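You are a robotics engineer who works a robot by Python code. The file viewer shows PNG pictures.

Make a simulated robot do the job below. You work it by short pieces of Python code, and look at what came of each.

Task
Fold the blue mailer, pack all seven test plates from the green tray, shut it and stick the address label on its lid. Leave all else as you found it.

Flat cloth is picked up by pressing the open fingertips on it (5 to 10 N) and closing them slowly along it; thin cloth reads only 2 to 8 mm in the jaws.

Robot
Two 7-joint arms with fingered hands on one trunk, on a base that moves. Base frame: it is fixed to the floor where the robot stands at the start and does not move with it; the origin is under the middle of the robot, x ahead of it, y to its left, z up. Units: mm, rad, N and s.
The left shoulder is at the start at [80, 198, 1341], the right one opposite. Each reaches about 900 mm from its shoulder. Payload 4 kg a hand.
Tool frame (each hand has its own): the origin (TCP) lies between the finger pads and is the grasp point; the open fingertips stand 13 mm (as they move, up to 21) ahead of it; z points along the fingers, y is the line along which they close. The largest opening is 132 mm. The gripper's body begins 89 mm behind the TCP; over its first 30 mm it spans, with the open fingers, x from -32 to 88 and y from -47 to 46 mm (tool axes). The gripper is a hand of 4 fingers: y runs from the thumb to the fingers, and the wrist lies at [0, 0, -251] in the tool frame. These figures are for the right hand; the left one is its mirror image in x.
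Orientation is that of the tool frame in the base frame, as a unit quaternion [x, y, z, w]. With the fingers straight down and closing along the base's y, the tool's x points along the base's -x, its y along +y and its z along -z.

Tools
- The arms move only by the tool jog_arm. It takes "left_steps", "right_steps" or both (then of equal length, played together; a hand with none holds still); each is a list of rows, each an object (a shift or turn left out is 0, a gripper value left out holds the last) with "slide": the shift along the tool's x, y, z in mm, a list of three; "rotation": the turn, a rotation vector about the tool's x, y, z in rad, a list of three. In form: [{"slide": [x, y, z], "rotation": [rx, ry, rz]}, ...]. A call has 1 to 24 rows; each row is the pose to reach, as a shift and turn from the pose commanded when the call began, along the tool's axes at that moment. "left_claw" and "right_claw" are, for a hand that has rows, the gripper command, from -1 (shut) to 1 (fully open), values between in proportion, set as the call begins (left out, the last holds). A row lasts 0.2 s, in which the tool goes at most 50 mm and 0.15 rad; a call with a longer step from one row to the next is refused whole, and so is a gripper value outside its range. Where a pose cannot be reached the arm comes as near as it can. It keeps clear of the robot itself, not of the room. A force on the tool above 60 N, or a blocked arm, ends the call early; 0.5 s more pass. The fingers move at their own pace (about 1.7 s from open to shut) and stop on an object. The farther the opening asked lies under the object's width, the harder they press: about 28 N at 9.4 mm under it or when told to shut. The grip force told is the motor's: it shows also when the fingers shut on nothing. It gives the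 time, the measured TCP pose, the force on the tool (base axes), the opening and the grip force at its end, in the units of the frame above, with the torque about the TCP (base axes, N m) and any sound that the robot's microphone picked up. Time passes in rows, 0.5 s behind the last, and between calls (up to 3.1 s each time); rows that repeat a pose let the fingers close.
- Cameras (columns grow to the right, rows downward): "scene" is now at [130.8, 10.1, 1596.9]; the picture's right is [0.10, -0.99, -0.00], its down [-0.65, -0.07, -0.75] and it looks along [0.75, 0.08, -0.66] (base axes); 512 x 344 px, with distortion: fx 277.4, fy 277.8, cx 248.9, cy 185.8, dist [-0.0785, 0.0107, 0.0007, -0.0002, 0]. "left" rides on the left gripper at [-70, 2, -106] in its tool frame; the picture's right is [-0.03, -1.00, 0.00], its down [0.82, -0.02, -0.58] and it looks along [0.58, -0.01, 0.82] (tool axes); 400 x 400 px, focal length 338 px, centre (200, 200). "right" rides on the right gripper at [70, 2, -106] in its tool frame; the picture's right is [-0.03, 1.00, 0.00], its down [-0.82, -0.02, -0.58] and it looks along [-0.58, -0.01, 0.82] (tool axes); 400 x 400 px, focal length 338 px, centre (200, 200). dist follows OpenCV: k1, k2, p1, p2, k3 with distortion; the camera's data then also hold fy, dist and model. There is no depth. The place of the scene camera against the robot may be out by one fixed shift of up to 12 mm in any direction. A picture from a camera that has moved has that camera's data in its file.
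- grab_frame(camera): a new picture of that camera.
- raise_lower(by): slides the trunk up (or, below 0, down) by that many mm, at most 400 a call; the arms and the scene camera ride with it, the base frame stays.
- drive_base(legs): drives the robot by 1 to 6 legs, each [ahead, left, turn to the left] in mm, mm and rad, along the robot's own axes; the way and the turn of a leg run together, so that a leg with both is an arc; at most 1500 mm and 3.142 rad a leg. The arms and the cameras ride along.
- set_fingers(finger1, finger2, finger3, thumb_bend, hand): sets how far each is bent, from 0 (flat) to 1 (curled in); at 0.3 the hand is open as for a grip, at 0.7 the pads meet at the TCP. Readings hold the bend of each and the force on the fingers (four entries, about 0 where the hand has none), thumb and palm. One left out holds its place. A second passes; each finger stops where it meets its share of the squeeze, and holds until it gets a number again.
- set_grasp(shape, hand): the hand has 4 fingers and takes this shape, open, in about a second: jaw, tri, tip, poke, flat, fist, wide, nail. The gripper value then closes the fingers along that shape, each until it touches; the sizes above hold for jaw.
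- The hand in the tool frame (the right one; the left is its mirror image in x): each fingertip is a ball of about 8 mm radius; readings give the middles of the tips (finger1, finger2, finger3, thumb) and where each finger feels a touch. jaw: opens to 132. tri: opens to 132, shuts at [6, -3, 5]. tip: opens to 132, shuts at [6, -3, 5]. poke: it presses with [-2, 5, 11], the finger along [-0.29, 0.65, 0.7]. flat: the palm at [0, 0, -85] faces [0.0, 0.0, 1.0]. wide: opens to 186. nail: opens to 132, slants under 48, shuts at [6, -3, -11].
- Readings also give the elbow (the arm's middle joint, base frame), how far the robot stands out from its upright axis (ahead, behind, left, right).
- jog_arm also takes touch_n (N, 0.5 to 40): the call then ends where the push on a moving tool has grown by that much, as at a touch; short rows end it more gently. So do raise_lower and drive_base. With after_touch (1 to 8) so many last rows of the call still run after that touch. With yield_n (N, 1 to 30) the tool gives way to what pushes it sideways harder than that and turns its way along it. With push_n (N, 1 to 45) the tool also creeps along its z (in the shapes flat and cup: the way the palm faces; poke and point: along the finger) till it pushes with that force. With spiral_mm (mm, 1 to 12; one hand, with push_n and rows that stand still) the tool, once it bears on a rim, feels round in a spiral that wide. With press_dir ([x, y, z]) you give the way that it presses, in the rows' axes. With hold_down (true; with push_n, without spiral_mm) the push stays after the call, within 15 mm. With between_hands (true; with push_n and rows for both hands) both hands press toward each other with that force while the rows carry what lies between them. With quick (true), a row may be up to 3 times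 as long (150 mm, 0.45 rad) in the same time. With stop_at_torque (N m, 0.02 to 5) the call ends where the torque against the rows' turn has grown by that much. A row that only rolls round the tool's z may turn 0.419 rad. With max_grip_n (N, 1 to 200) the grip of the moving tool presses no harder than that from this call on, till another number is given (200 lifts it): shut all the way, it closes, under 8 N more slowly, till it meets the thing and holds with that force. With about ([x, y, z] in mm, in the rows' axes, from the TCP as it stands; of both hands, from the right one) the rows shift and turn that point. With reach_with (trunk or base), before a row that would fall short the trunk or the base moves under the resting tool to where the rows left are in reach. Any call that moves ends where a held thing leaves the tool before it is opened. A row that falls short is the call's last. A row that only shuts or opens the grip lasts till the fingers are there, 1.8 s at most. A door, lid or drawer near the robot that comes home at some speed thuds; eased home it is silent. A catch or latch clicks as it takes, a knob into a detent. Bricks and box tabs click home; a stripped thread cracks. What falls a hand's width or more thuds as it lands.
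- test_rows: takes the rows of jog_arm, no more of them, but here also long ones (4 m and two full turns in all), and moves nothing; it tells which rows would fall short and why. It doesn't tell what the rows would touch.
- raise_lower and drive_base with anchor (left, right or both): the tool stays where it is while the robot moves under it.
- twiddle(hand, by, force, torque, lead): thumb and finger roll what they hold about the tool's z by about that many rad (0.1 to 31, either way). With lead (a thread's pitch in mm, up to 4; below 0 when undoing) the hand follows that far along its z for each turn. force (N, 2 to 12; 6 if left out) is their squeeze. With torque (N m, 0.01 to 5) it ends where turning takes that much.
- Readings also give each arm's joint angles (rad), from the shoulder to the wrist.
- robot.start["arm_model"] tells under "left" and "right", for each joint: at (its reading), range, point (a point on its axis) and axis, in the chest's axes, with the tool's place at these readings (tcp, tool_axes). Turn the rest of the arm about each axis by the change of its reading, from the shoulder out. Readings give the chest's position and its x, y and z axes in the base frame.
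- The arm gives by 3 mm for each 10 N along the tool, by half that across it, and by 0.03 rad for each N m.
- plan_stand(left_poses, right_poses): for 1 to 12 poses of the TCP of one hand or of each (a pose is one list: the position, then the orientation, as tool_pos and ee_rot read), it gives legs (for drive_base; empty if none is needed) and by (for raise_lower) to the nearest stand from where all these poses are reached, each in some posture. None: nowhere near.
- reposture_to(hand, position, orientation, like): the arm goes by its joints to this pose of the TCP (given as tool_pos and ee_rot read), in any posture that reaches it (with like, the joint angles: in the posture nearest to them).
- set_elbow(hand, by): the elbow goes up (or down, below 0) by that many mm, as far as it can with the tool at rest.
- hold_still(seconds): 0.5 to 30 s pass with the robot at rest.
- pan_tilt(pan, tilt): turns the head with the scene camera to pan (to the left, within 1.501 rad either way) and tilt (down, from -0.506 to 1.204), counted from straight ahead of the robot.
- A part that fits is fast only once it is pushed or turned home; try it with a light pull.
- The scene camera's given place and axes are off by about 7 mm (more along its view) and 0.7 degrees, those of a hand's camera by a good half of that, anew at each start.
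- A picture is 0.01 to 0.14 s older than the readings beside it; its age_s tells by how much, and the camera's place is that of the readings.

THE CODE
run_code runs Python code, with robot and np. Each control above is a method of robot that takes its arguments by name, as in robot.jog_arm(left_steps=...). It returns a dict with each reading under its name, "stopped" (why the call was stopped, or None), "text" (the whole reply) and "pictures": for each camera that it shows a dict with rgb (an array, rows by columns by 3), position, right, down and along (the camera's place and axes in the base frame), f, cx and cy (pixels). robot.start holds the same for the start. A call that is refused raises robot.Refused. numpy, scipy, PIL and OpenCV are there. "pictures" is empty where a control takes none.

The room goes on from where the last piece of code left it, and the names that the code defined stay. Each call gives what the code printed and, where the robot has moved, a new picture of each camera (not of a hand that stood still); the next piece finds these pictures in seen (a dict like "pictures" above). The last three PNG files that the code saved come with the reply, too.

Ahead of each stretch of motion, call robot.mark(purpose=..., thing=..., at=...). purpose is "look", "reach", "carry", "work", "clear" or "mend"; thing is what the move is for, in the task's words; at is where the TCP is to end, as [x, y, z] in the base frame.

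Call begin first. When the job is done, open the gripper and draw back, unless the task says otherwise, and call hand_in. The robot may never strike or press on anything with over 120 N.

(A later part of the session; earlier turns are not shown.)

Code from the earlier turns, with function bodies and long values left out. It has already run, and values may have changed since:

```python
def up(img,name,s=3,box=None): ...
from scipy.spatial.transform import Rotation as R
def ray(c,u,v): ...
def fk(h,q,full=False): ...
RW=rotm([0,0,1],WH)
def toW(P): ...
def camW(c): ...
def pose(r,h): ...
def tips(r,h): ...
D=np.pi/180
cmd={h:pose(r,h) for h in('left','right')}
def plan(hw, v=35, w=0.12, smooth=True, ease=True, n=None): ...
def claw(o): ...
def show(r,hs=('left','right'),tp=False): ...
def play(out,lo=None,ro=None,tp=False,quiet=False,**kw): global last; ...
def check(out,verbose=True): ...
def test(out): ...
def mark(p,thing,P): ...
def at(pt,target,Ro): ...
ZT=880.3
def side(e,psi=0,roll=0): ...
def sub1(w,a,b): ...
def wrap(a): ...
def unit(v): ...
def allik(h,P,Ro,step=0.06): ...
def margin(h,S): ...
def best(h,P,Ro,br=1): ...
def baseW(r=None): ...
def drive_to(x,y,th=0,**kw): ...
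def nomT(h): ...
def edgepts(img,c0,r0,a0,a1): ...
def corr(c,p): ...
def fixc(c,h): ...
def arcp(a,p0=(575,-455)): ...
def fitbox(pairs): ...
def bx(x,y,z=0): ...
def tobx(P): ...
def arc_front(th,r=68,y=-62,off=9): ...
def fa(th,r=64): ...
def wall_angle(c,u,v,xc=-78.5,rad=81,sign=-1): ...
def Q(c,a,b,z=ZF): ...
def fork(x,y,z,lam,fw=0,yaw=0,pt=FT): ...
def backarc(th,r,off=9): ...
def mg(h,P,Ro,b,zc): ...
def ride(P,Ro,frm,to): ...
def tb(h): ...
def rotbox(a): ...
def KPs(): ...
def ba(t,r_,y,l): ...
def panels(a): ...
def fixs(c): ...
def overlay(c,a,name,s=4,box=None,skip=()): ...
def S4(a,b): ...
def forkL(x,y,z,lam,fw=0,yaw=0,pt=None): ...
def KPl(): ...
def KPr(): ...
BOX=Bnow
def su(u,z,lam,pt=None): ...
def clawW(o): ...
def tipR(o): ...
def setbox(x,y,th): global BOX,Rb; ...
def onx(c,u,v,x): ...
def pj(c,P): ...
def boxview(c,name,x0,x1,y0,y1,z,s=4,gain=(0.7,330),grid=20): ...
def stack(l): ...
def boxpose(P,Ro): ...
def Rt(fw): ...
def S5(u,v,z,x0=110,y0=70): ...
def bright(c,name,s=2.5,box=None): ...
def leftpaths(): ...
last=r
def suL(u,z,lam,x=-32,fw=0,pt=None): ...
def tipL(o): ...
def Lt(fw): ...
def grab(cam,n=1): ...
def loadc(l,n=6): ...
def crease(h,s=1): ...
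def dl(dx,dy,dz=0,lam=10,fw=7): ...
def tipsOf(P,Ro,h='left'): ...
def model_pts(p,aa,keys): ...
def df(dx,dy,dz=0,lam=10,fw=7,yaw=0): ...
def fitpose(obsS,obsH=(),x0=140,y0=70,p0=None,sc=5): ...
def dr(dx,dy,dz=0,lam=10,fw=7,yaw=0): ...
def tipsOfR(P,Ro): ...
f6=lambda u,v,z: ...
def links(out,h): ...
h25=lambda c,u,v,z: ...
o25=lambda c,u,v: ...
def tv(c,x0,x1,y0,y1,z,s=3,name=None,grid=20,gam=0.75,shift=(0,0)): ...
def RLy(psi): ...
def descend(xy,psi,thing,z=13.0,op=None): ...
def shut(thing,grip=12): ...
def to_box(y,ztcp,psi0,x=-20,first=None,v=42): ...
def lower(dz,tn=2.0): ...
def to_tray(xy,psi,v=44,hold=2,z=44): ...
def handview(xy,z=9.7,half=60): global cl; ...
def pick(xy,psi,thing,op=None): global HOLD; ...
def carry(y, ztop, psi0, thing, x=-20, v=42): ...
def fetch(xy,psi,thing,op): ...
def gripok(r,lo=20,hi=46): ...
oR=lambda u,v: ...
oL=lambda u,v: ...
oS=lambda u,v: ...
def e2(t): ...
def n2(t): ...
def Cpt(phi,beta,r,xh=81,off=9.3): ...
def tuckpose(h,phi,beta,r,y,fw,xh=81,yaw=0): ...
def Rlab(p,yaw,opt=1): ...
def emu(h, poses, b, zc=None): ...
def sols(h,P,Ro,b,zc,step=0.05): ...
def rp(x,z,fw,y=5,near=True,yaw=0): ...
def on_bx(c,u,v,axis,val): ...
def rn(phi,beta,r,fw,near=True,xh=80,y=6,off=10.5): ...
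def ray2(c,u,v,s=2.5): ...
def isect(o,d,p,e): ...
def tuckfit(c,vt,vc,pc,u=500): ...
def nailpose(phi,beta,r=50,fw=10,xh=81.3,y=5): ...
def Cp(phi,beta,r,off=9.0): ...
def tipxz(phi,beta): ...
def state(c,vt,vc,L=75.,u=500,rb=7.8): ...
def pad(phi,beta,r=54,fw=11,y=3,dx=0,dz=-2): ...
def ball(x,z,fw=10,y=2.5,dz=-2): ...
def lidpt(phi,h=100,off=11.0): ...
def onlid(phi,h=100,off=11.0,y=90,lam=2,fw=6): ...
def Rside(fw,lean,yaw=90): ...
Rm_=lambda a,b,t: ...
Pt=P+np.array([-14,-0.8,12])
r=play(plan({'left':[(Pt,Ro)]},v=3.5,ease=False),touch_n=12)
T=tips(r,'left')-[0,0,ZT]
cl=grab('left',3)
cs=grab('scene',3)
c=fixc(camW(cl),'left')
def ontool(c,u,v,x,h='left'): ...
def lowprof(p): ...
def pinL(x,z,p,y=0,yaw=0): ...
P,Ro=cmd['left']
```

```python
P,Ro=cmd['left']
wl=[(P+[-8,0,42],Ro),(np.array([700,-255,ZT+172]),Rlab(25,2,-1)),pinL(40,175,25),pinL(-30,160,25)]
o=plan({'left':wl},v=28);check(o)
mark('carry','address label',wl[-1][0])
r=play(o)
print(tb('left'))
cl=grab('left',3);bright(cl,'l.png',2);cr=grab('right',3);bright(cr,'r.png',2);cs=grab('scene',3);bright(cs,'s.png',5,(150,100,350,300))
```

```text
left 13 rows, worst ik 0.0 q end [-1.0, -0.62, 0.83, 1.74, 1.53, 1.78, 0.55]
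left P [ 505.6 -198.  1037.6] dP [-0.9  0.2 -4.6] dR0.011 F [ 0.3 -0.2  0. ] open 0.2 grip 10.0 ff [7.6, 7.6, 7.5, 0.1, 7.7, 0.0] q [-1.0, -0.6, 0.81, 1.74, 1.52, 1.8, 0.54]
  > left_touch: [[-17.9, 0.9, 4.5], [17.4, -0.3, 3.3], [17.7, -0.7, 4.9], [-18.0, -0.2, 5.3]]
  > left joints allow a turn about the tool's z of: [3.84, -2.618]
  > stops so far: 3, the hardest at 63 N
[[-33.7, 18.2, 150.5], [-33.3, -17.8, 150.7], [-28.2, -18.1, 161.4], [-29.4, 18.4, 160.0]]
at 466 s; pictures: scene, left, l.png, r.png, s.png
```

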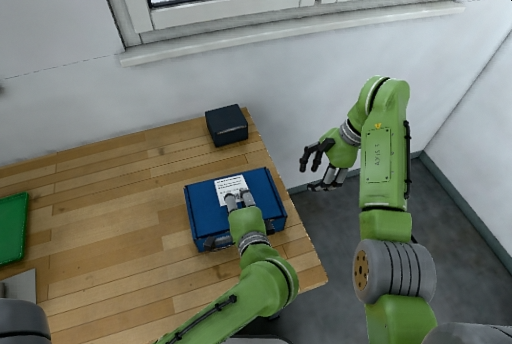

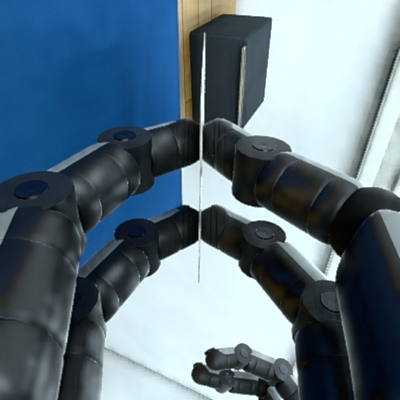

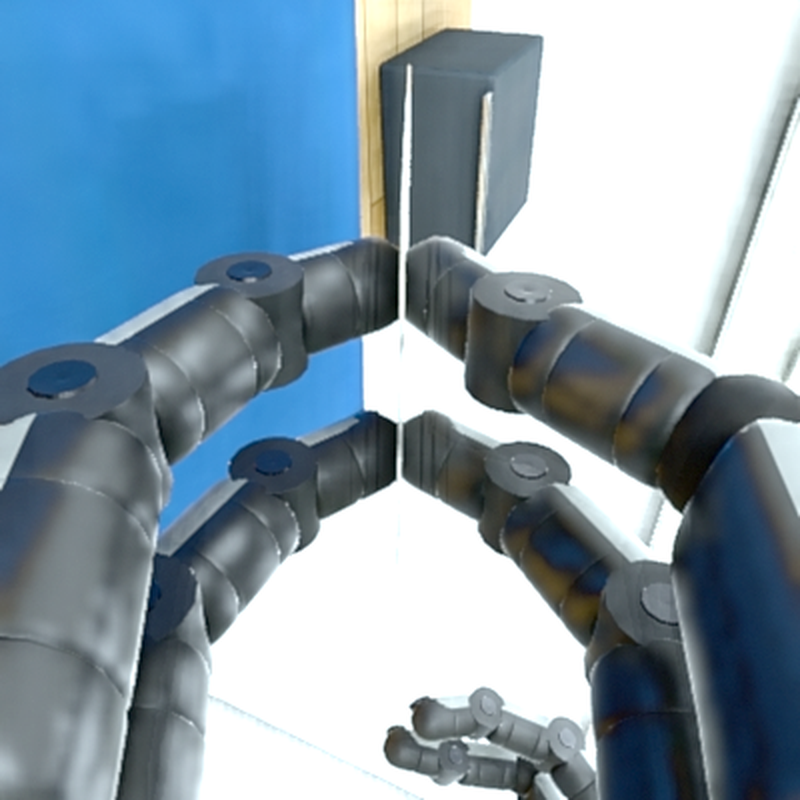

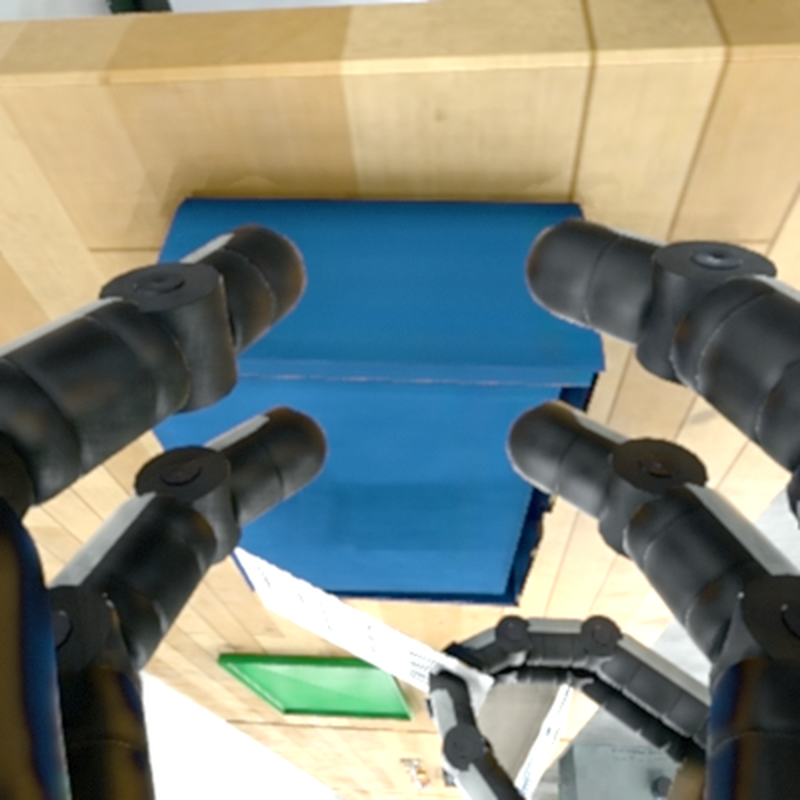

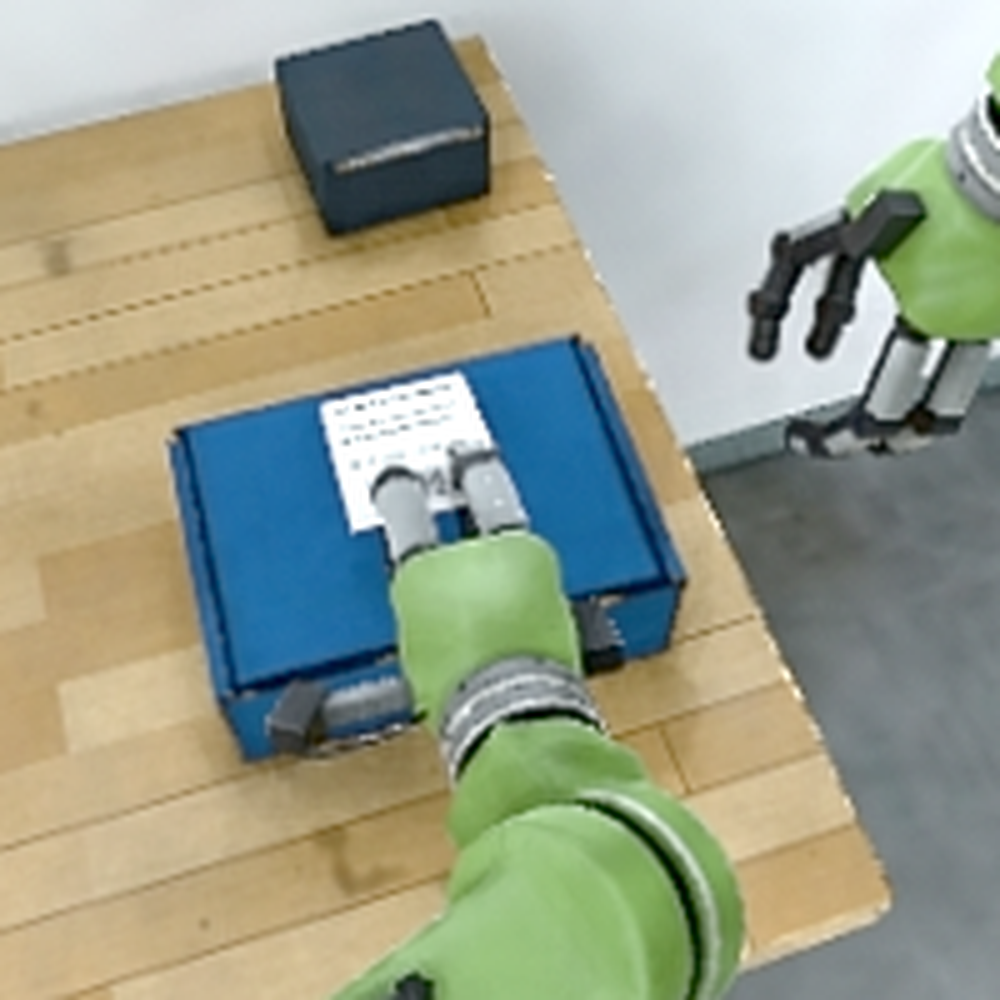

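```python
def tipR(x,z,y=0,fw=2,lean=0): return at([0,0,4.5],bx(x,y,z),Rside(fw,lean))
wl=[pinL(-28,150,26),pinL(-27,134.5,27),pinL(-32,122.5,27)]
wr=[(np.array([565,-330,ZT+150]),Rside(4,13)),tipR(53,135,y=-35,fw=2,lean=3),tipR(53,116,y=2)]
o=plan({'left':wl,'right':wr},v=26,w=0.08);res=check(o);t=test(o)
if 'every row is in reach' in t['text']:
    mark('carry','address label',wl[-1][0])
    r=play(o,ro=clawW(5))
    print(tb('left'),tb('right'))
    cl=grab('left',3);bright(cl,'l.png',2);cr=grab('right',3);up(cr['rgb'],'r.png',2);cs=grab('scene',3);bright(cs,'s.png',5,(150,100,350,300))
```

```text
left 10 rows, worst ik 0.1 q end [-0.99, -0.59, 0.75, 1.71, 1.58, 1.74, 0.63]
right 10 rows, worst ik 0.0 q end [-0.52, 0.24, 0.98, 0.71, 2.19, 2.44, -0.69]
every row is in reach
left fingertips at the last pose, as now bent (base frame): [[635.0, 145.0, 994.0], [599.0, 138.0, 994.0], [600.0, 133.0, 1004.0], [636.0, 141.0, 1004.0]]
right fingertips at the last pose, as now bent (base frame): [[612.0, 76.0, 995.0], [647.0, 82.0, 996.0], [657.0, 32.0, 997.0], [622.0, 25.0, 996.0]]
STOPPED: stopped in row 9 (left hand): the arm was blocked (arm near the other arm); the commanded pose is now the measured one
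left P [ 508.3 -197.5 1019.8] dP [0. 0. 0.] dR0.000 F [ 0.3 -0.4  0. ] open 0.2 grip 10.3 ff [7.6, 7.5, 7.4, 0.0, 7.7, 0.0] q [-0.98, -0.6, 0.78, 1.73, 1.57, 1.75, 0.58]
right P [ 589.6 -264.  1024.7] dP [0. 0. 0.] dR0.000 F [ 0.1 -0.  -0.4] open 4.6 grip 0.1 ff [0.0, 0.1, 0.0, 0.1, 0.0, 0.0] q [-0.34, 0.18, 1.11, 0.7, 2.23, 2.55, -0.92]
  > left_touch: [[-17.6, 0.9, 4.1], [17.9, 0.1, 3.3], [18.9, 0.0, 4.8], [-18.5, 0.4, 4.6]]
  > left joints allow a turn about the tool's z of: [3.84, -2.443]
  > right joints allow a turn about the tool's z of: [4.189, -2.269]
  > stops so far: 4, the hardest at 63 N
  > stopped in row 9 (left hand): the arm was blocked (arm near the other arm); the commanded pose is now the measured one
[[-31.0, 18.8, 132.6], [-30.9, -17.0, 132.6], [-25.4, -17.5, 143.4], [-26.5, 19.0, 142.0]] [[40.3, -79.1, 136.6], [42.1, -43.4, 140.7], [61.4, -44.0, 142.2], [61.7, -80.4, 137.3]]
at 468 s; pictures: scene, right, left, l.png, r.png, s.png
```

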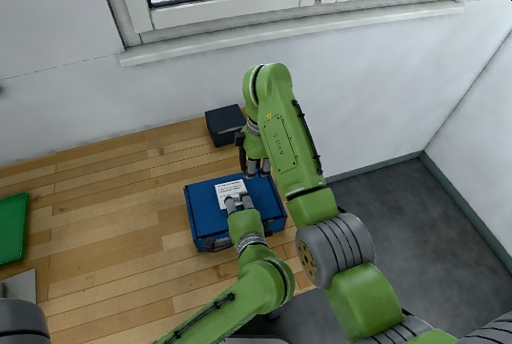

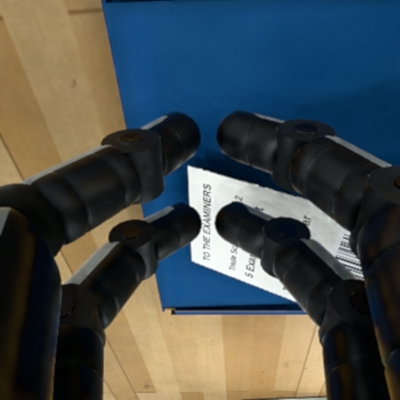

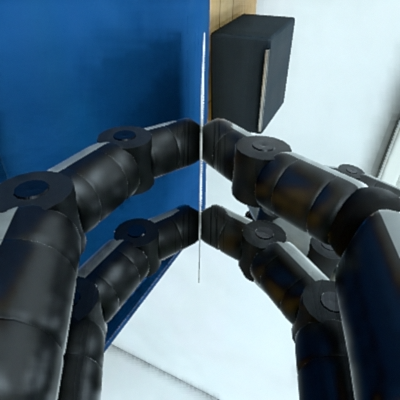

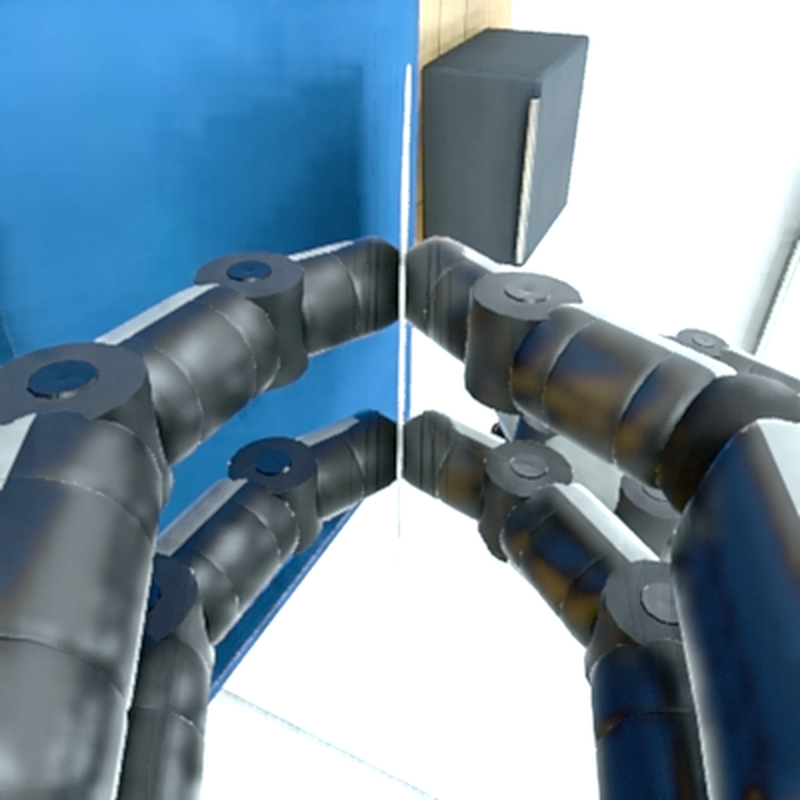

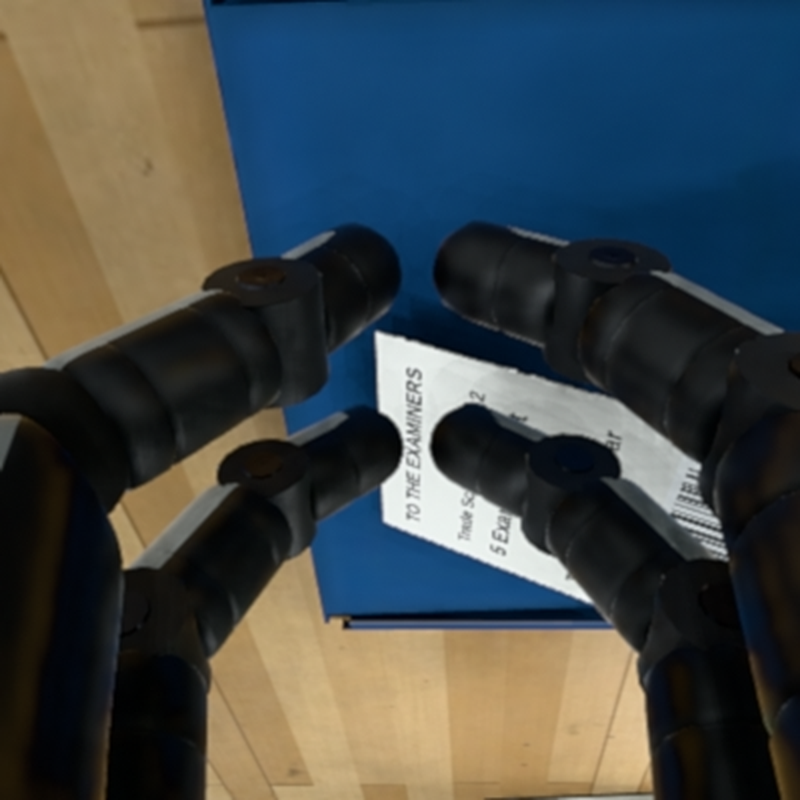

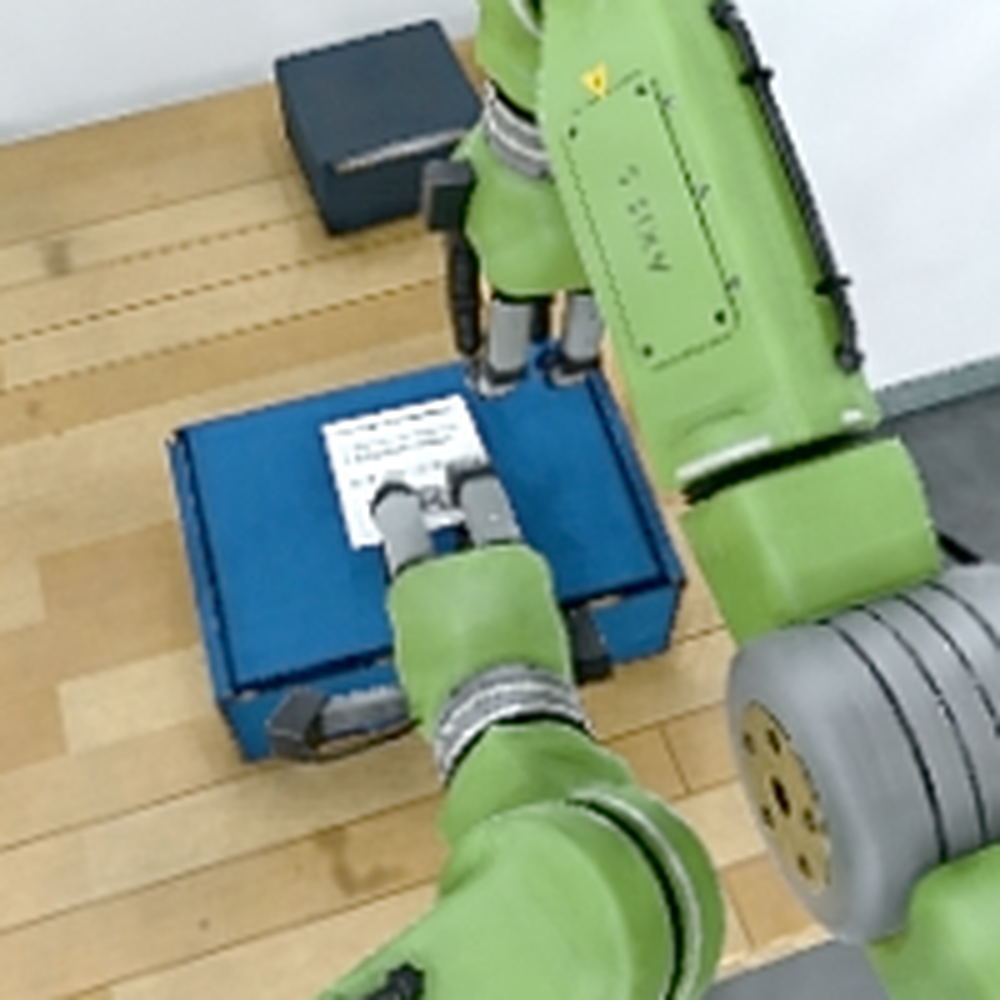

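```python
def armpts(h,q=None):
    q=np.array(last[h+'_joint angles']) if q is None else q
    cp=toW(last['chest position']);Rc=RW.T@np.array(last['chest axes']).T
    p_,R_,pts,axs=fk(h,q,True);return np.array([cp+Rc@pts[i] for i in(1,3,5)])
A=armpts('right');B=armpts('left');print(A.round(0),B.round(0),toW(last['right_elbow']).round(0),toW(last['chest position']))
u=(A[2]-A[0])/np.linalg.norm(A[2]-A[0]);cc=A[0]+u*((A[1]-A[0])@u);rad=A[1]-cc;print(cc.round(0),rad.round(0),np.linalg.norm(rad))
for a in(-60,-30,30,60,90): print(a,(cc+R.from_rotvec(u*a*D).apply(rad)).round(0))
cp=toW(last['chest position']);Rc=RW.T@np.array(last['chest axes']).T
for tgt in(tipR(53,100),tipR(-40,92)):
    S=allik('right',Rc.T@(tgt[0]-cp),Rc.T@tgt[1],0.15);S=S[S[:,5]>0]
    for q,m in zip(S,margin('right',S)):
        if m>0.1: print(np.round(q,2).tolist(),round(m,2),armpts('right',q)[1].round(0))
    print()
```

```text
[[  86. -303. 1362.]
 [ 287. -298. 1184.]
 [ 581. -290. 1274.]] [[ 208.   73. 1363.]
 [ 200.  101. 1065.]
 [ 281. -188. 1132.]] [ 287. -296. 1184.] [  72.6  -91.  1362.4]
[ 311. -297. 1322.] [ -25.   -0. -138.] 139.73126590229288
-60 [ 302. -418. 1253.]
-30 [ 292. -367. 1203.]
30 [ 288. -228. 1203.]
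60 [ 296. -176. 1253.]
90 [ 308. -157. 1322.]
[-0.52, 0.19, 1.22, 0.38, 2.37, 2.18, -0.53] 0.35 [ 285. -262. 1206.]
[-0.52, 0.27, 0.86, 0.81, 2.19, 2.45, -0.71] 0.41 [ 293. -261. 1160.]

[-0.57, -0.26, 1.34, 0.86, 2.18, 2.45, -0.65] 0.32 [ 203. -272. 1152.]
at 468 s; pictures: none, as the robot has not moved
```

```python
def holdR(x,y,z,fw,lean): return at([18,0,4.5],bx(x,y,z),Rside(fw,lean))
def segd(p,a,b):
    t=np.clip((p-a)@(b-a)/((b-a)@(b-a)),0,1);return np.linalg.norm(p-a-t*(b-a))
print('now',round(segd(B[2],A[1],A[2]),1),round(np.linalg.norm(B[2]-A[1]),1))
oL=plan({'left':[pinL(-32,122.5,26)]});Bl=links(oL,'left')[-1];print(Bl.round(0))
for lean in(20,25,30,35):
  for fw in(-8,0,8):
    tgt=holdR(53,-12,100,fw,lean)
    o=plan({'right':[tgt]},v=20,w=0.06);w_=check(o,False)['right'];Ar=links(o,'right')[-1]
    S=allik('right',Rc.T@(tgt[0]-cp),Rc.T@tgt[1],0.05);S=S[S[:,5]>0];m=margin('right',S) if len(S) else [-1]
    print(lean,fw,'ik %.1f'%w_,'margin %.2f'%max(m),'elbow',Ar[1].round(0),'dist %.0f'%segd(Bl[2],Ar[1],Ar[2]),'elbow z range',[int(f([armpts('right',q)[1][2] for q in S[m>0.1]])) for f in(min,max)] if max(m)>0.1 else None)
```

```text
now 121.9 121.9
[[ 208.   73. 1363.]
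 [ 200.  104. 1063.]
 [ 279. -189. 1115.]]
20 -8 ik 0.2 margin 0.32 elbow [ 321. -295. 1179.] dist 131 elbow z range [1148, 1224]
20 0 ik 0.2 margin 0.34 elbow [ 292. -295. 1155.] dist 114 elbow z range [1107, 1196]
20 8 ik 0.2 margin 0.33 elbow [ 263. -295. 1133.] dist 108 elbow z range [1091, 1163]
25 -8 ik 0.2 margin 0.28 elbow [ 318. -305. 1173.] dist 135 elbow z range [1141, 1202]
25 0 ik 0.2 margin 0.26 elbow [ 290. -304. 1150.] dist 121 elbow z range [1114, 1159]
25 8 ik 0.2 margin 0.26 elbow [ 262. -303. 1129.] dist 116 elbow z range [1084, 1112]
30 -8 ik 0.2 margin 0.20 elbow [ 316. -313. 1167.] dist 140 elbow z range [1133, 1163]
30 0 ik 0.2 margin 0.21 elbow [ 288. -312. 1146.] dist 127 elbow z range [1105, 1120]
30 8 ik 0.2 margin 0.10 elbow [ 264. -311. 1115.] dist 123 elbow z range [1089, 1089]
35 -8 ik 0.2 margin 0.17 elbow [ 314. -322. 1161.] dist 145 elbow z range [1122, 1137]
35 0 ik 0.2 margin 0.05 elbow [ 292. -320. 1120.] dist 132 elbow z range None
35 8 ik 2.6 margin -1.00 elbow [ 275. -319. 1081.] dist 134 elbow z range None
at 468 s; pictures: none, as the robot has not moved
```

```python
for lean in(10,15,20):
  for fw in(-12,-16,-20):
    tgt=holdR(53,-8,100,fw,lean)
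    o=plan({'right':[tgt]},v=20,w=0.06);w_=check(o,False)['right'];Ls=links(o,'right');Ar=Ls[-1]
    S=allik('right',Rc.T@(tgt[0]-cp),Rc.T@tgt[1],0.05);S=S[S[:,5]>0];m=margin('right',S) if len(S) else [-1]
    print(lean,fw,'ik %.1f'%w_,'margin %.2f'%max(m),'elbow',Ar[1].round(0),'wrist',Ar[2].round(0),'dist %.0f'%segd(Bl[2],Ar[1],Ar[2]),[int(segd(B[2],a[1],a[2])) for a in Ls])
```

```text
10 -12 ik 0.0 margin 0.36 elbow [ 341. -274. 1204.] wrist [ 645. -239. 1230.] dist 138 [121, 121, 121, 122, 125, 127]
10 -16 ik 0.0 margin 0.31 elbow [ 357. -273. 1219.] wrist [ 662. -239. 1226.] dist 155 [122, 123, 125, 128, 133, 139, 143]
10 -20 ik 0.0 margin 0.29 elbow [ 374. -272. 1234.] wrist [ 679. -240. 1220.] dist 174 [123, 125, 128, 133, 139, 147, 156, 162]
15 -12 ik 0.0 margin 0.36 elbow [ 338. -284. 1198.] wrist [ 643. -261. 1227.] dist 139 [122, 122, 123, 125, 128, 129]
15 -16 ik 0.0 margin 0.31 elbow [ 354. -284. 1212.] wrist [ 660. -262. 1222.] dist 155 [123, 124, 127, 131, 135, 141, 144]
15 -20 ik 0.0 margin 0.28 elbow [ 371. -283. 1227.] wrist [ 677. -262. 1217.] dist 173 [123, 126, 130, 135, 141, 148, 157, 162]
20 -12 ik 0.0 margin 0.33 elbow [ 336. -294. 1192.] wrist [ 641. -283. 1222.] dist 142 [123, 124, 125, 127, 129, 131, 133]
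20 -16 ik 0.0 margin 0.30 elbow [ 351. -294. 1205.] wrist [ 658. -283. 1217.] dist 156 [123, 125, 128, 131, 135, 139, 144, 146]
20 -20 ik 0.0 margin 0.29 elbow [ 367. -294. 1220.] wrist [ 674. -284. 1212.] dist 173 [123, 126, 130, 134, 139, 145, 151, 158, 162]
at 468 s; pictures: none, as the robot has not moved
```

```python
wl=[pinL(-28,134,27),pinL(-32,122.5,27)]
wr=[tipR(50,138,y=-42,fw=-12,lean=7),tipR(44,116,y=2,fw=-20,lean=1)]
o=plan({'left':wl,'right':wr},v=16,w=0.08);res=check(o);t=test(o)
ds=[int(segd(b[2],a[1],a[2])) for a,b in zip(links(o,'right'),links(o,'left'))];print(ds)
if 'every row is in reach' in t['text'] and min(ds)>=121:
    mark('carry','address label',wl[-1][0])
    r=play(o)
    print(tb('left'),tb('right'))
    cl=grab('left',3);bright(cl,'l.png',2);cr=grab('right',3);up(cr['rgb'],'r.png',2);cs=grab('scene',3);bright(cs,'s.png',5,(150,100,350,300))
```

```text
left 8 rows, worst ik 0.0 q end [-0.99, -0.59, 0.75, 1.71, 1.58, 1.74, 0.63]
right 8 rows, worst ik 0.0 q end [-0.48, 0.75, 0.64, 0.26, 2.13, 2.65, -0.87]
every row is in reach
left fingertips at the last pose, as now bent (base frame): [[635.0, 145.0, 996.0], [599.0, 138.0, 996.0], [600.0, 132.0, 1007.0], [636.0, 140.0, 1006.0]]
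right fingertips at the last pose, as now bent (base frame): [[614.0, 71.0, 999.0], [650.0, 77.0, 1000.0], [653.0, 58.0, 993.0], [618.0, 52.0, 992.0]]
[124, 131, 141, 151, 156, 160, 166, 169]
left P [ 503.8 -198.7 1003.4] dP [-0.8 -0.6 -1.4] dR0.008 F [-0.2  0.4  0. ] open 0.2 grip 9.7 ff [7.6, 7.8, 7.6, 0.0, 8.2, 0.0] q [-1.0, -0.59, 0.74, 1.71, 1.57, 1.74, 0.63]
right P [ 586.3 -201.4 1000.3] dP [ 0.2 -1.8 -0.2] dR0.006 F [-0.7  0.1 -0.2] open 4.6 grip 0.1 ff [0.0, 0.1, 0.1, 0.0, 0.1, 0.0] q [-0.48, 0.72, 0.68, 0.26, 2.12, 2.66, -0.89]
  > left_touch: [[-18.4, 1.8, 4.2], [17.2, -0.3, 3.6], [17.8, 0.0, 4.1], [-18.1, -0.1, 5.2]]
  > left joints allow a turn about the tool's z of: [4.014, -2.443]
  > right joints allow a turn about the tool's z of: [4.014, -2.269]
  > stops so far: 4, the hardest at 63 N
[[-35.5, 17.4, 116.1], [-35.5, -18.4, 116.3], [-29.9, -18.9, 127.2], [-31.0, 17.6, 125.5]] [[32.9, -17.3, 118.3], [34.8, 18.7, 118.5], [53.3, 18.3, 112.9], [53.2, -18.5, 111.3]]
at 471 s; pictures: scene, right, left, l.png, r.png, s.png
```

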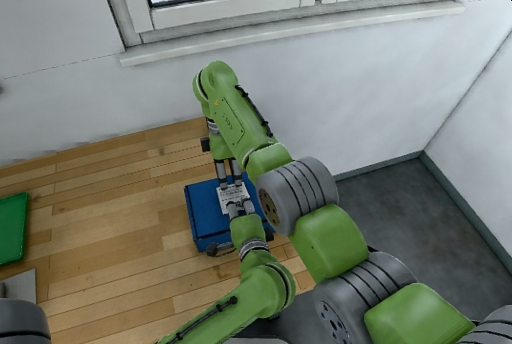

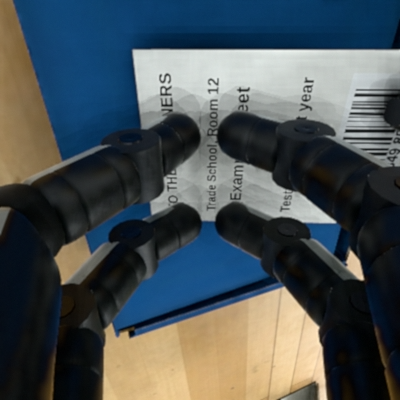

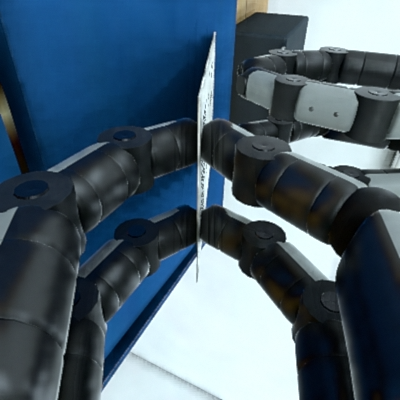

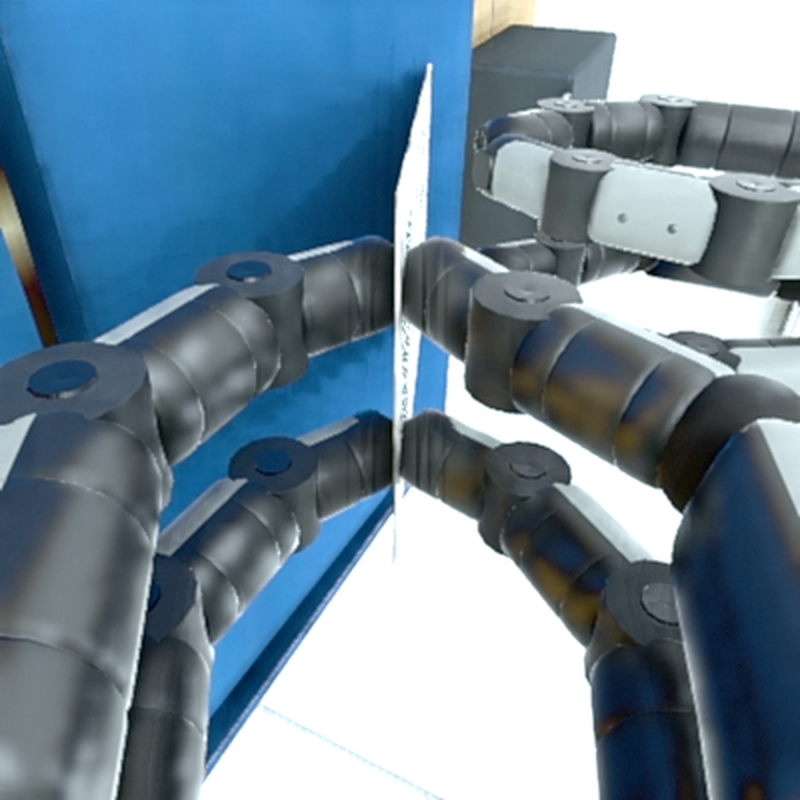

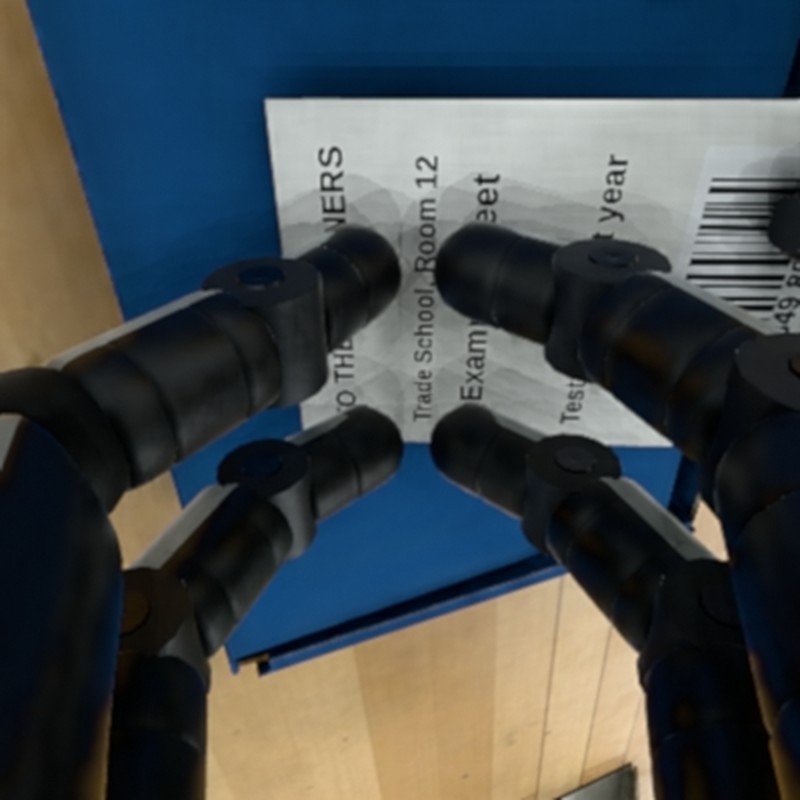

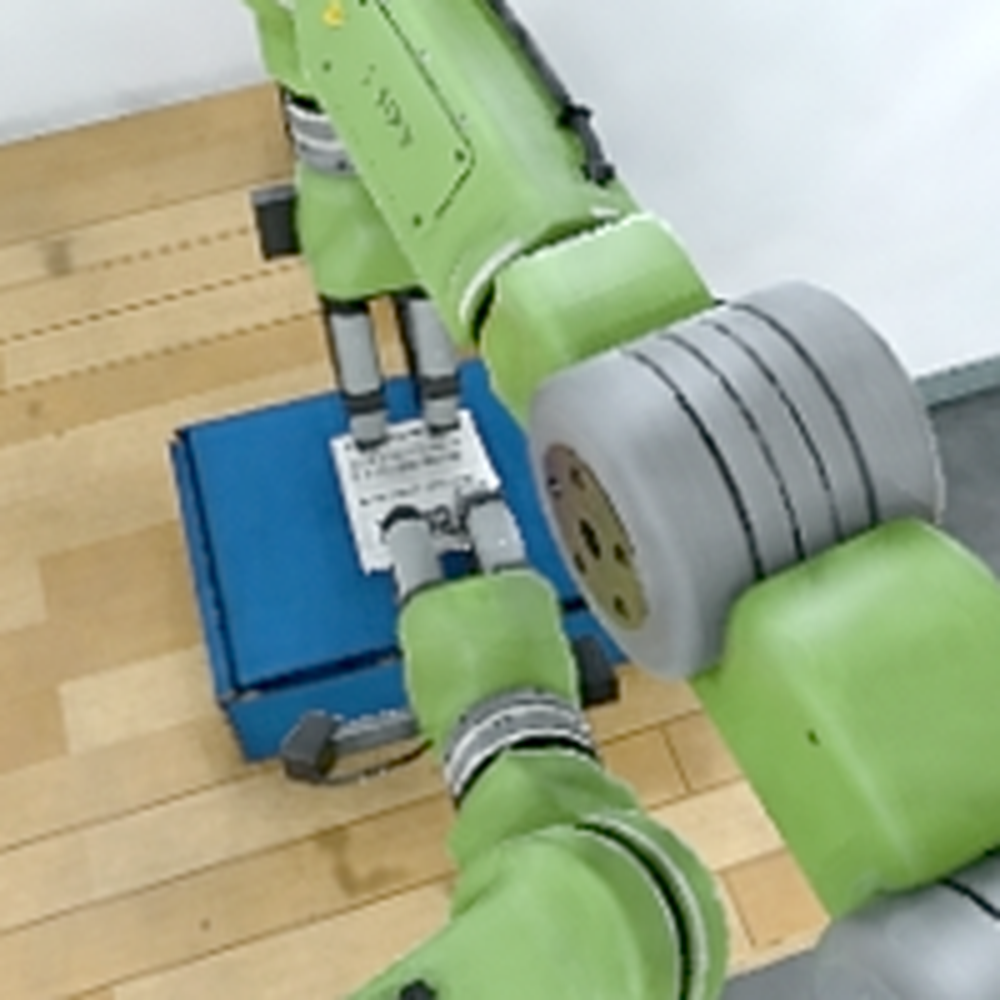

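```python
c=fixc(camW(cr),'right')
print('label far',on_bx(c,132.5,49,2,84).round(1),on_bx(c,150.5,215,2,84).round(1))
print('hinge',on_bx(c,14,0,2,84).round(1),on_bx(c,59,150,2,84).round(1),on_bx(c,115,328,2,84).round(1))
print('left side',on_bx(c,200,308,2,83).round(1),on_bx(c,270,282,2,82).round(1))
P,Ro=cmd['right']
mark('work','address label',P-[0,0,15])
r=play(plan({'right':[(P-[0,0,22],Ro)]},v=3,ease=False),touch_n=2.0)
print(tb('right'),tb('left'))
cl=grab('left',3);bright(cl,'l.png',2)
```

```text
label far [ 60.2 -38.9  84. ] [61.5 34.8 84. ]
hinge [ 93.6 -55.4  84. ] [93.1 -5.7 84. ] [ 90.6 109.5  84. ]
left side [ 37.7 117.4  83. ] [-13.3 114.9  82. ]
STOPPED: stopped in row 8 (right hand): the force on the tool changed by as much as was asked; the commanded pose now lies on the row's line, as far along as the tool got
right P [ 585.6 -200.3  985.2] dP [0. 0. 0.] dR0.000 F [ 1.  -0.1  1.5] open 4.9 grip 0.1 ff [0.7, 0.4, 0.0, 0.0, 0.0, 0.1] q [-0.48, 0.72, 0.62, 0.3, 2.15, 2.62, -0.86]
  > left_touch: [[-18.7, 0.1, 4.5], [18.1, -0.5, 4.5], [17.7, 0.2, 5.1], [-18.4, 0.2, 4.8]]
  > right_touch: [[23.1, 9.1, 14.1], [-14.2, 9.2, 14.9], -, -]
  > right joints allow a turn about the tool's z of: [4.014, -2.269]
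  > stops so far: 4, the hardest at 63 N
  > stopped in row 8 (right hand): the force on the tool changed by as much as was asked; the commanded pose now lies on the row's line, as far along as the tool got
[[34.1, -16.2, 103.1], [34.1, 19.7, 103.4], [52.6, 19.3, 97.8], [52.4, -17.5, 96.2]] [[-35.4, 17.9, 115.6], [-35.4, -17.9, 115.8], [-29.9, -18.4, 126.7], [-29.5, 18.3, 125.1]]
at 473 s; pictures: scene, right, l.png
```

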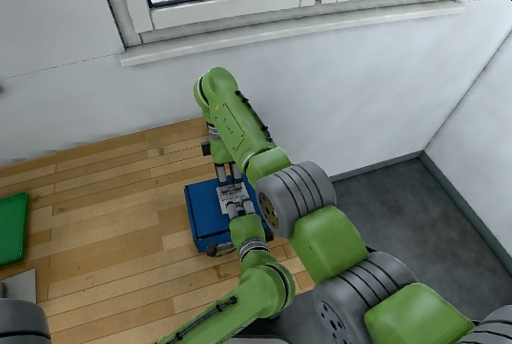

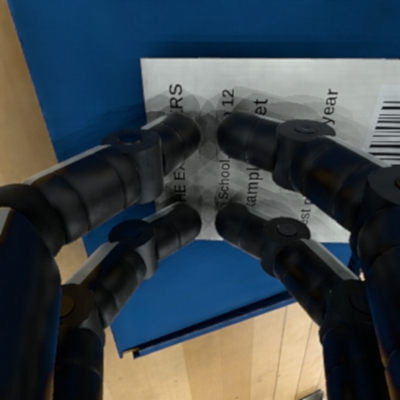

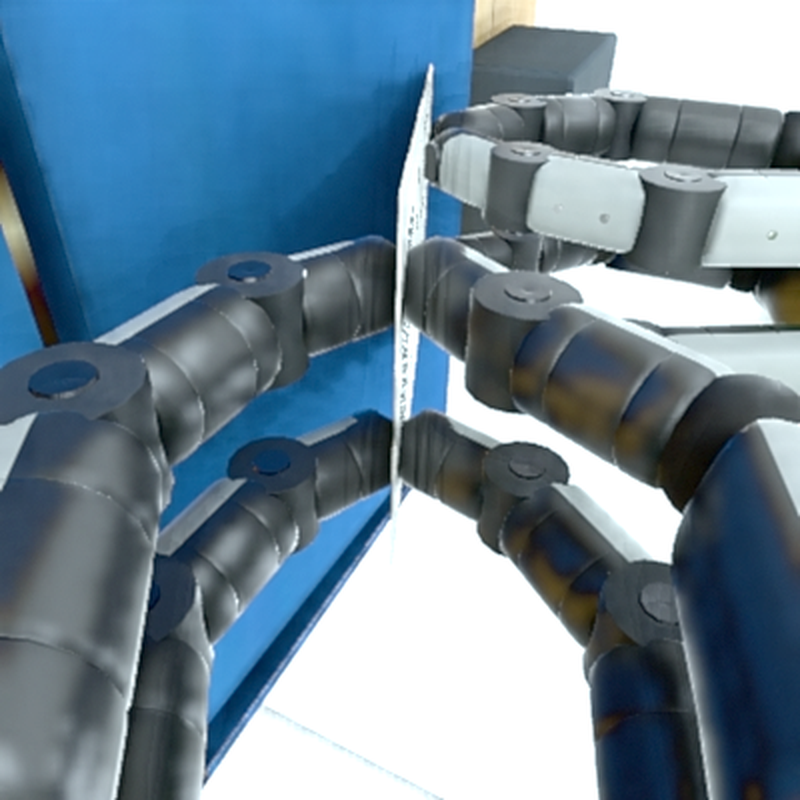

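```python
c=fixc(camW(cl),'left');print(tobx(c['position']).round(1))
up(np.clip(np.asarray(cl['rgb'])*1.6,0,255),'l.png',4,(0,0,260,260))
for z in(81,84): print('front crease',z,on_bx(c,42,165,2,z).round(1),on_bx(c,14,70,2,z).round(1),'wall top',on_bx(c,3,95,2,z).round(1),on_bx(c,26,170,2,z).round(1))
for z in(84,86,88): print('hinge L',z,on_bx(c,236,10,2,z).round(1),on_bx(c,223,215,2,z).round(1),'far corner',on_bx(c,215,32,2,z).round(1))
c2=fixc(camW(grab('right',2)),'right');print(tobx(c2['position']).round(1))
for z in(84,86,88): print('hinge R',z,on_bx(c2,11,0,2,z).round(1),on_bx(c2,58,155,2,z).round(1),on_bx(c2,120,353,2,z).round(1),'label',on_bx(c2,140,58,2,z).round(1))
```

```text
[-131.    68.   165.6]
front crease 81 [-69.   14.6  81. ] [-69.2  43.4  81. ] wall top [-74.4  38.2  81. ] [-74.8  15.8  81. ]
front crease 84 [-71.2  16.5  84. ] [-71.4  44.2  84. ] wall top [-76.4  39.3  84. ] [-76.7  17.6  84. ]
hinge L 84 [84.5 44.1 84. ] [  87.7 -112.4   84. ] far corner [54.8 36.2 84. ]
hinge L 86 [79.2 44.6 86. ] [  82.4 -107.9   86. ] far corner [50.2 37.  86. ]
hinge L 88 [73.9 45.2 88. ] [  77.  -103.5   88. ] far corner [45.7 37.7 88. ]
[ 80.9 -63.2 199.2]
hinge R 84 [ 92.4 -55.7  84. ] [92.1 -9.5 84. ] [ 90.3 114.6  84. ] label [ 59.9 -38.   84. ]
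hinge R 86 [ 92.2 -55.9  86. ] [ 91.9 -10.5  86. ] [ 90.2 111.5  86. ] label [ 60.3 -38.5  86. ]
hinge R 88 [ 92. -56.  88.] [ 91.7 -11.4  88. ] [ 90.  108.4  88. ] label [ 60.6 -38.9  88. ]
at 473 s; pictures: l.png
```

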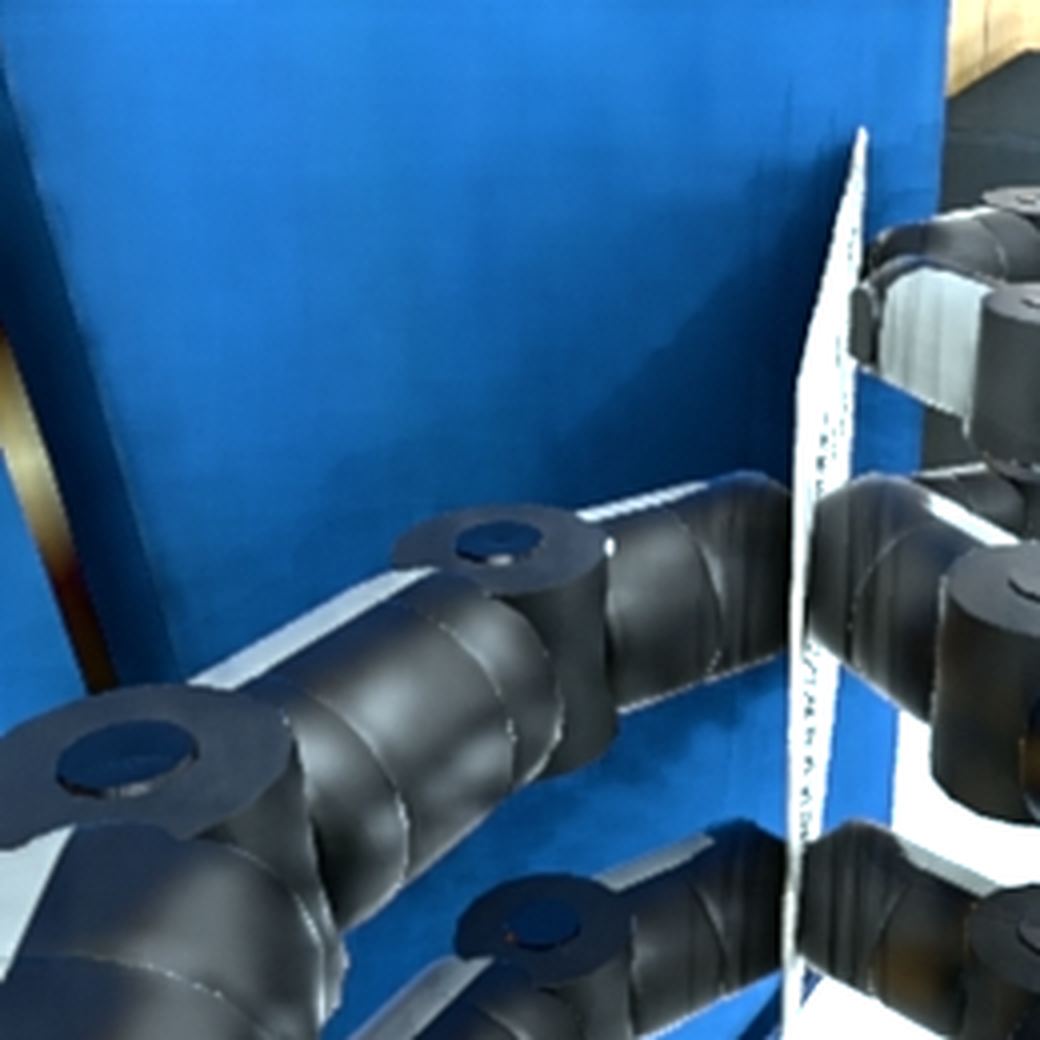

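```python
P,Ro=cmd['right']
mark('work','address label',P)
dn=(Ro.T@np.array([0,0,-1.])).round(4).tolist()
r=play({'right':[(P,Ro)]*3},push_n=3,press_dir=dn,hold_down=True)
wl=[pinL(-33,122.5,27),pinL(-46,122.5,27),pinL(-66,122.5,27)]
mark('clear','address label',wl[-1][0])
o={'left':[cmd['left']]+plan({'left':wl},v=6)['left']}
r=play(o,lo=clawW(11))
show(r,['right']);print(tb('right'),tb('left'))
cl=grab('left',3);bright(cl,'l.png',2);cr=grab('right',3);up(cr['rgb'],'r.png',2)
```

```text
right P [ 585.1 -200.2  985.3] dP [0. 0. 0.] dR0.000 F [ 1.7 -0.8  4.5] open 4.8 grip 0.0 ff [3.8, 0.1, 0.1, 0.1, 0.0, 0.0] q [-0.48, 0.72, 0.62, 0.3, 2.15, 2.62, -0.86]
  > left_touch: [[-18.4, 1.3, 4.3], [18.6, 0.7, 4.0], [18.2, -0.8, 5.2], [-17.7, -0.6, 5.8]]
  > right_touch: [[20.8, 8.7, 14.0], -, -, -]
  > right joints allow a turn about the tool's z of: [4.014, -2.269]
  > stops so far: 4, the hardest at 63 N
left P [ 469.6 -196.7 1002.6] dP [-1.  -0.1 -2.2] dR0.008 F [-0.3 -0.5 -0.8] open 13.0 grip 0.2 ff [0.0, 0.0, 0.1, 0.0, 0.1, 0.1] q [-1.12, -0.63, 0.76, 1.72, 1.47, 1.88, 0.64]
  > right_touch: [-, -, -, [23.1, -12.4, 14.8]]
  > left joints allow a turn about the tool's z of: [4.014, -2.443]
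  > stops so far: 4, the hardest at 63 N
right P [ 585.9 -198.3  979.8] dP [ 0.8  1.9 -5.5] dR0.003 F [ 0.4  0.1 -0.2] open 5.7 grip 0.1 ff [0.0, 0.0, 0.1, 0.0, 0.5, 0.0] q [-0.48, 0.72, 0.61, 0.32, 2.16, 2.61, -0.85]
  > right_touch: [-, -, -, [23.1, -12.4, 14.8]]
  > left joints allow a turn about the tool's z of: [4.014, -2.443]
  > stops so far: 4, the hardest at 63 N
[[33.3, -14.9, 98.4], [32.4, 21.4, 98.9], [52.8, 21.3, 92.4], [52.6, -15.5, 90.8]] [[-72.6, 18.0, 108.1], [-72.3, -17.9, 108.9], [-60.9, -18.5, 131.6], [-60.4, 17.7, 132.1]]
at 476 s; pictures: scene, right, left, l.png, r.png
```

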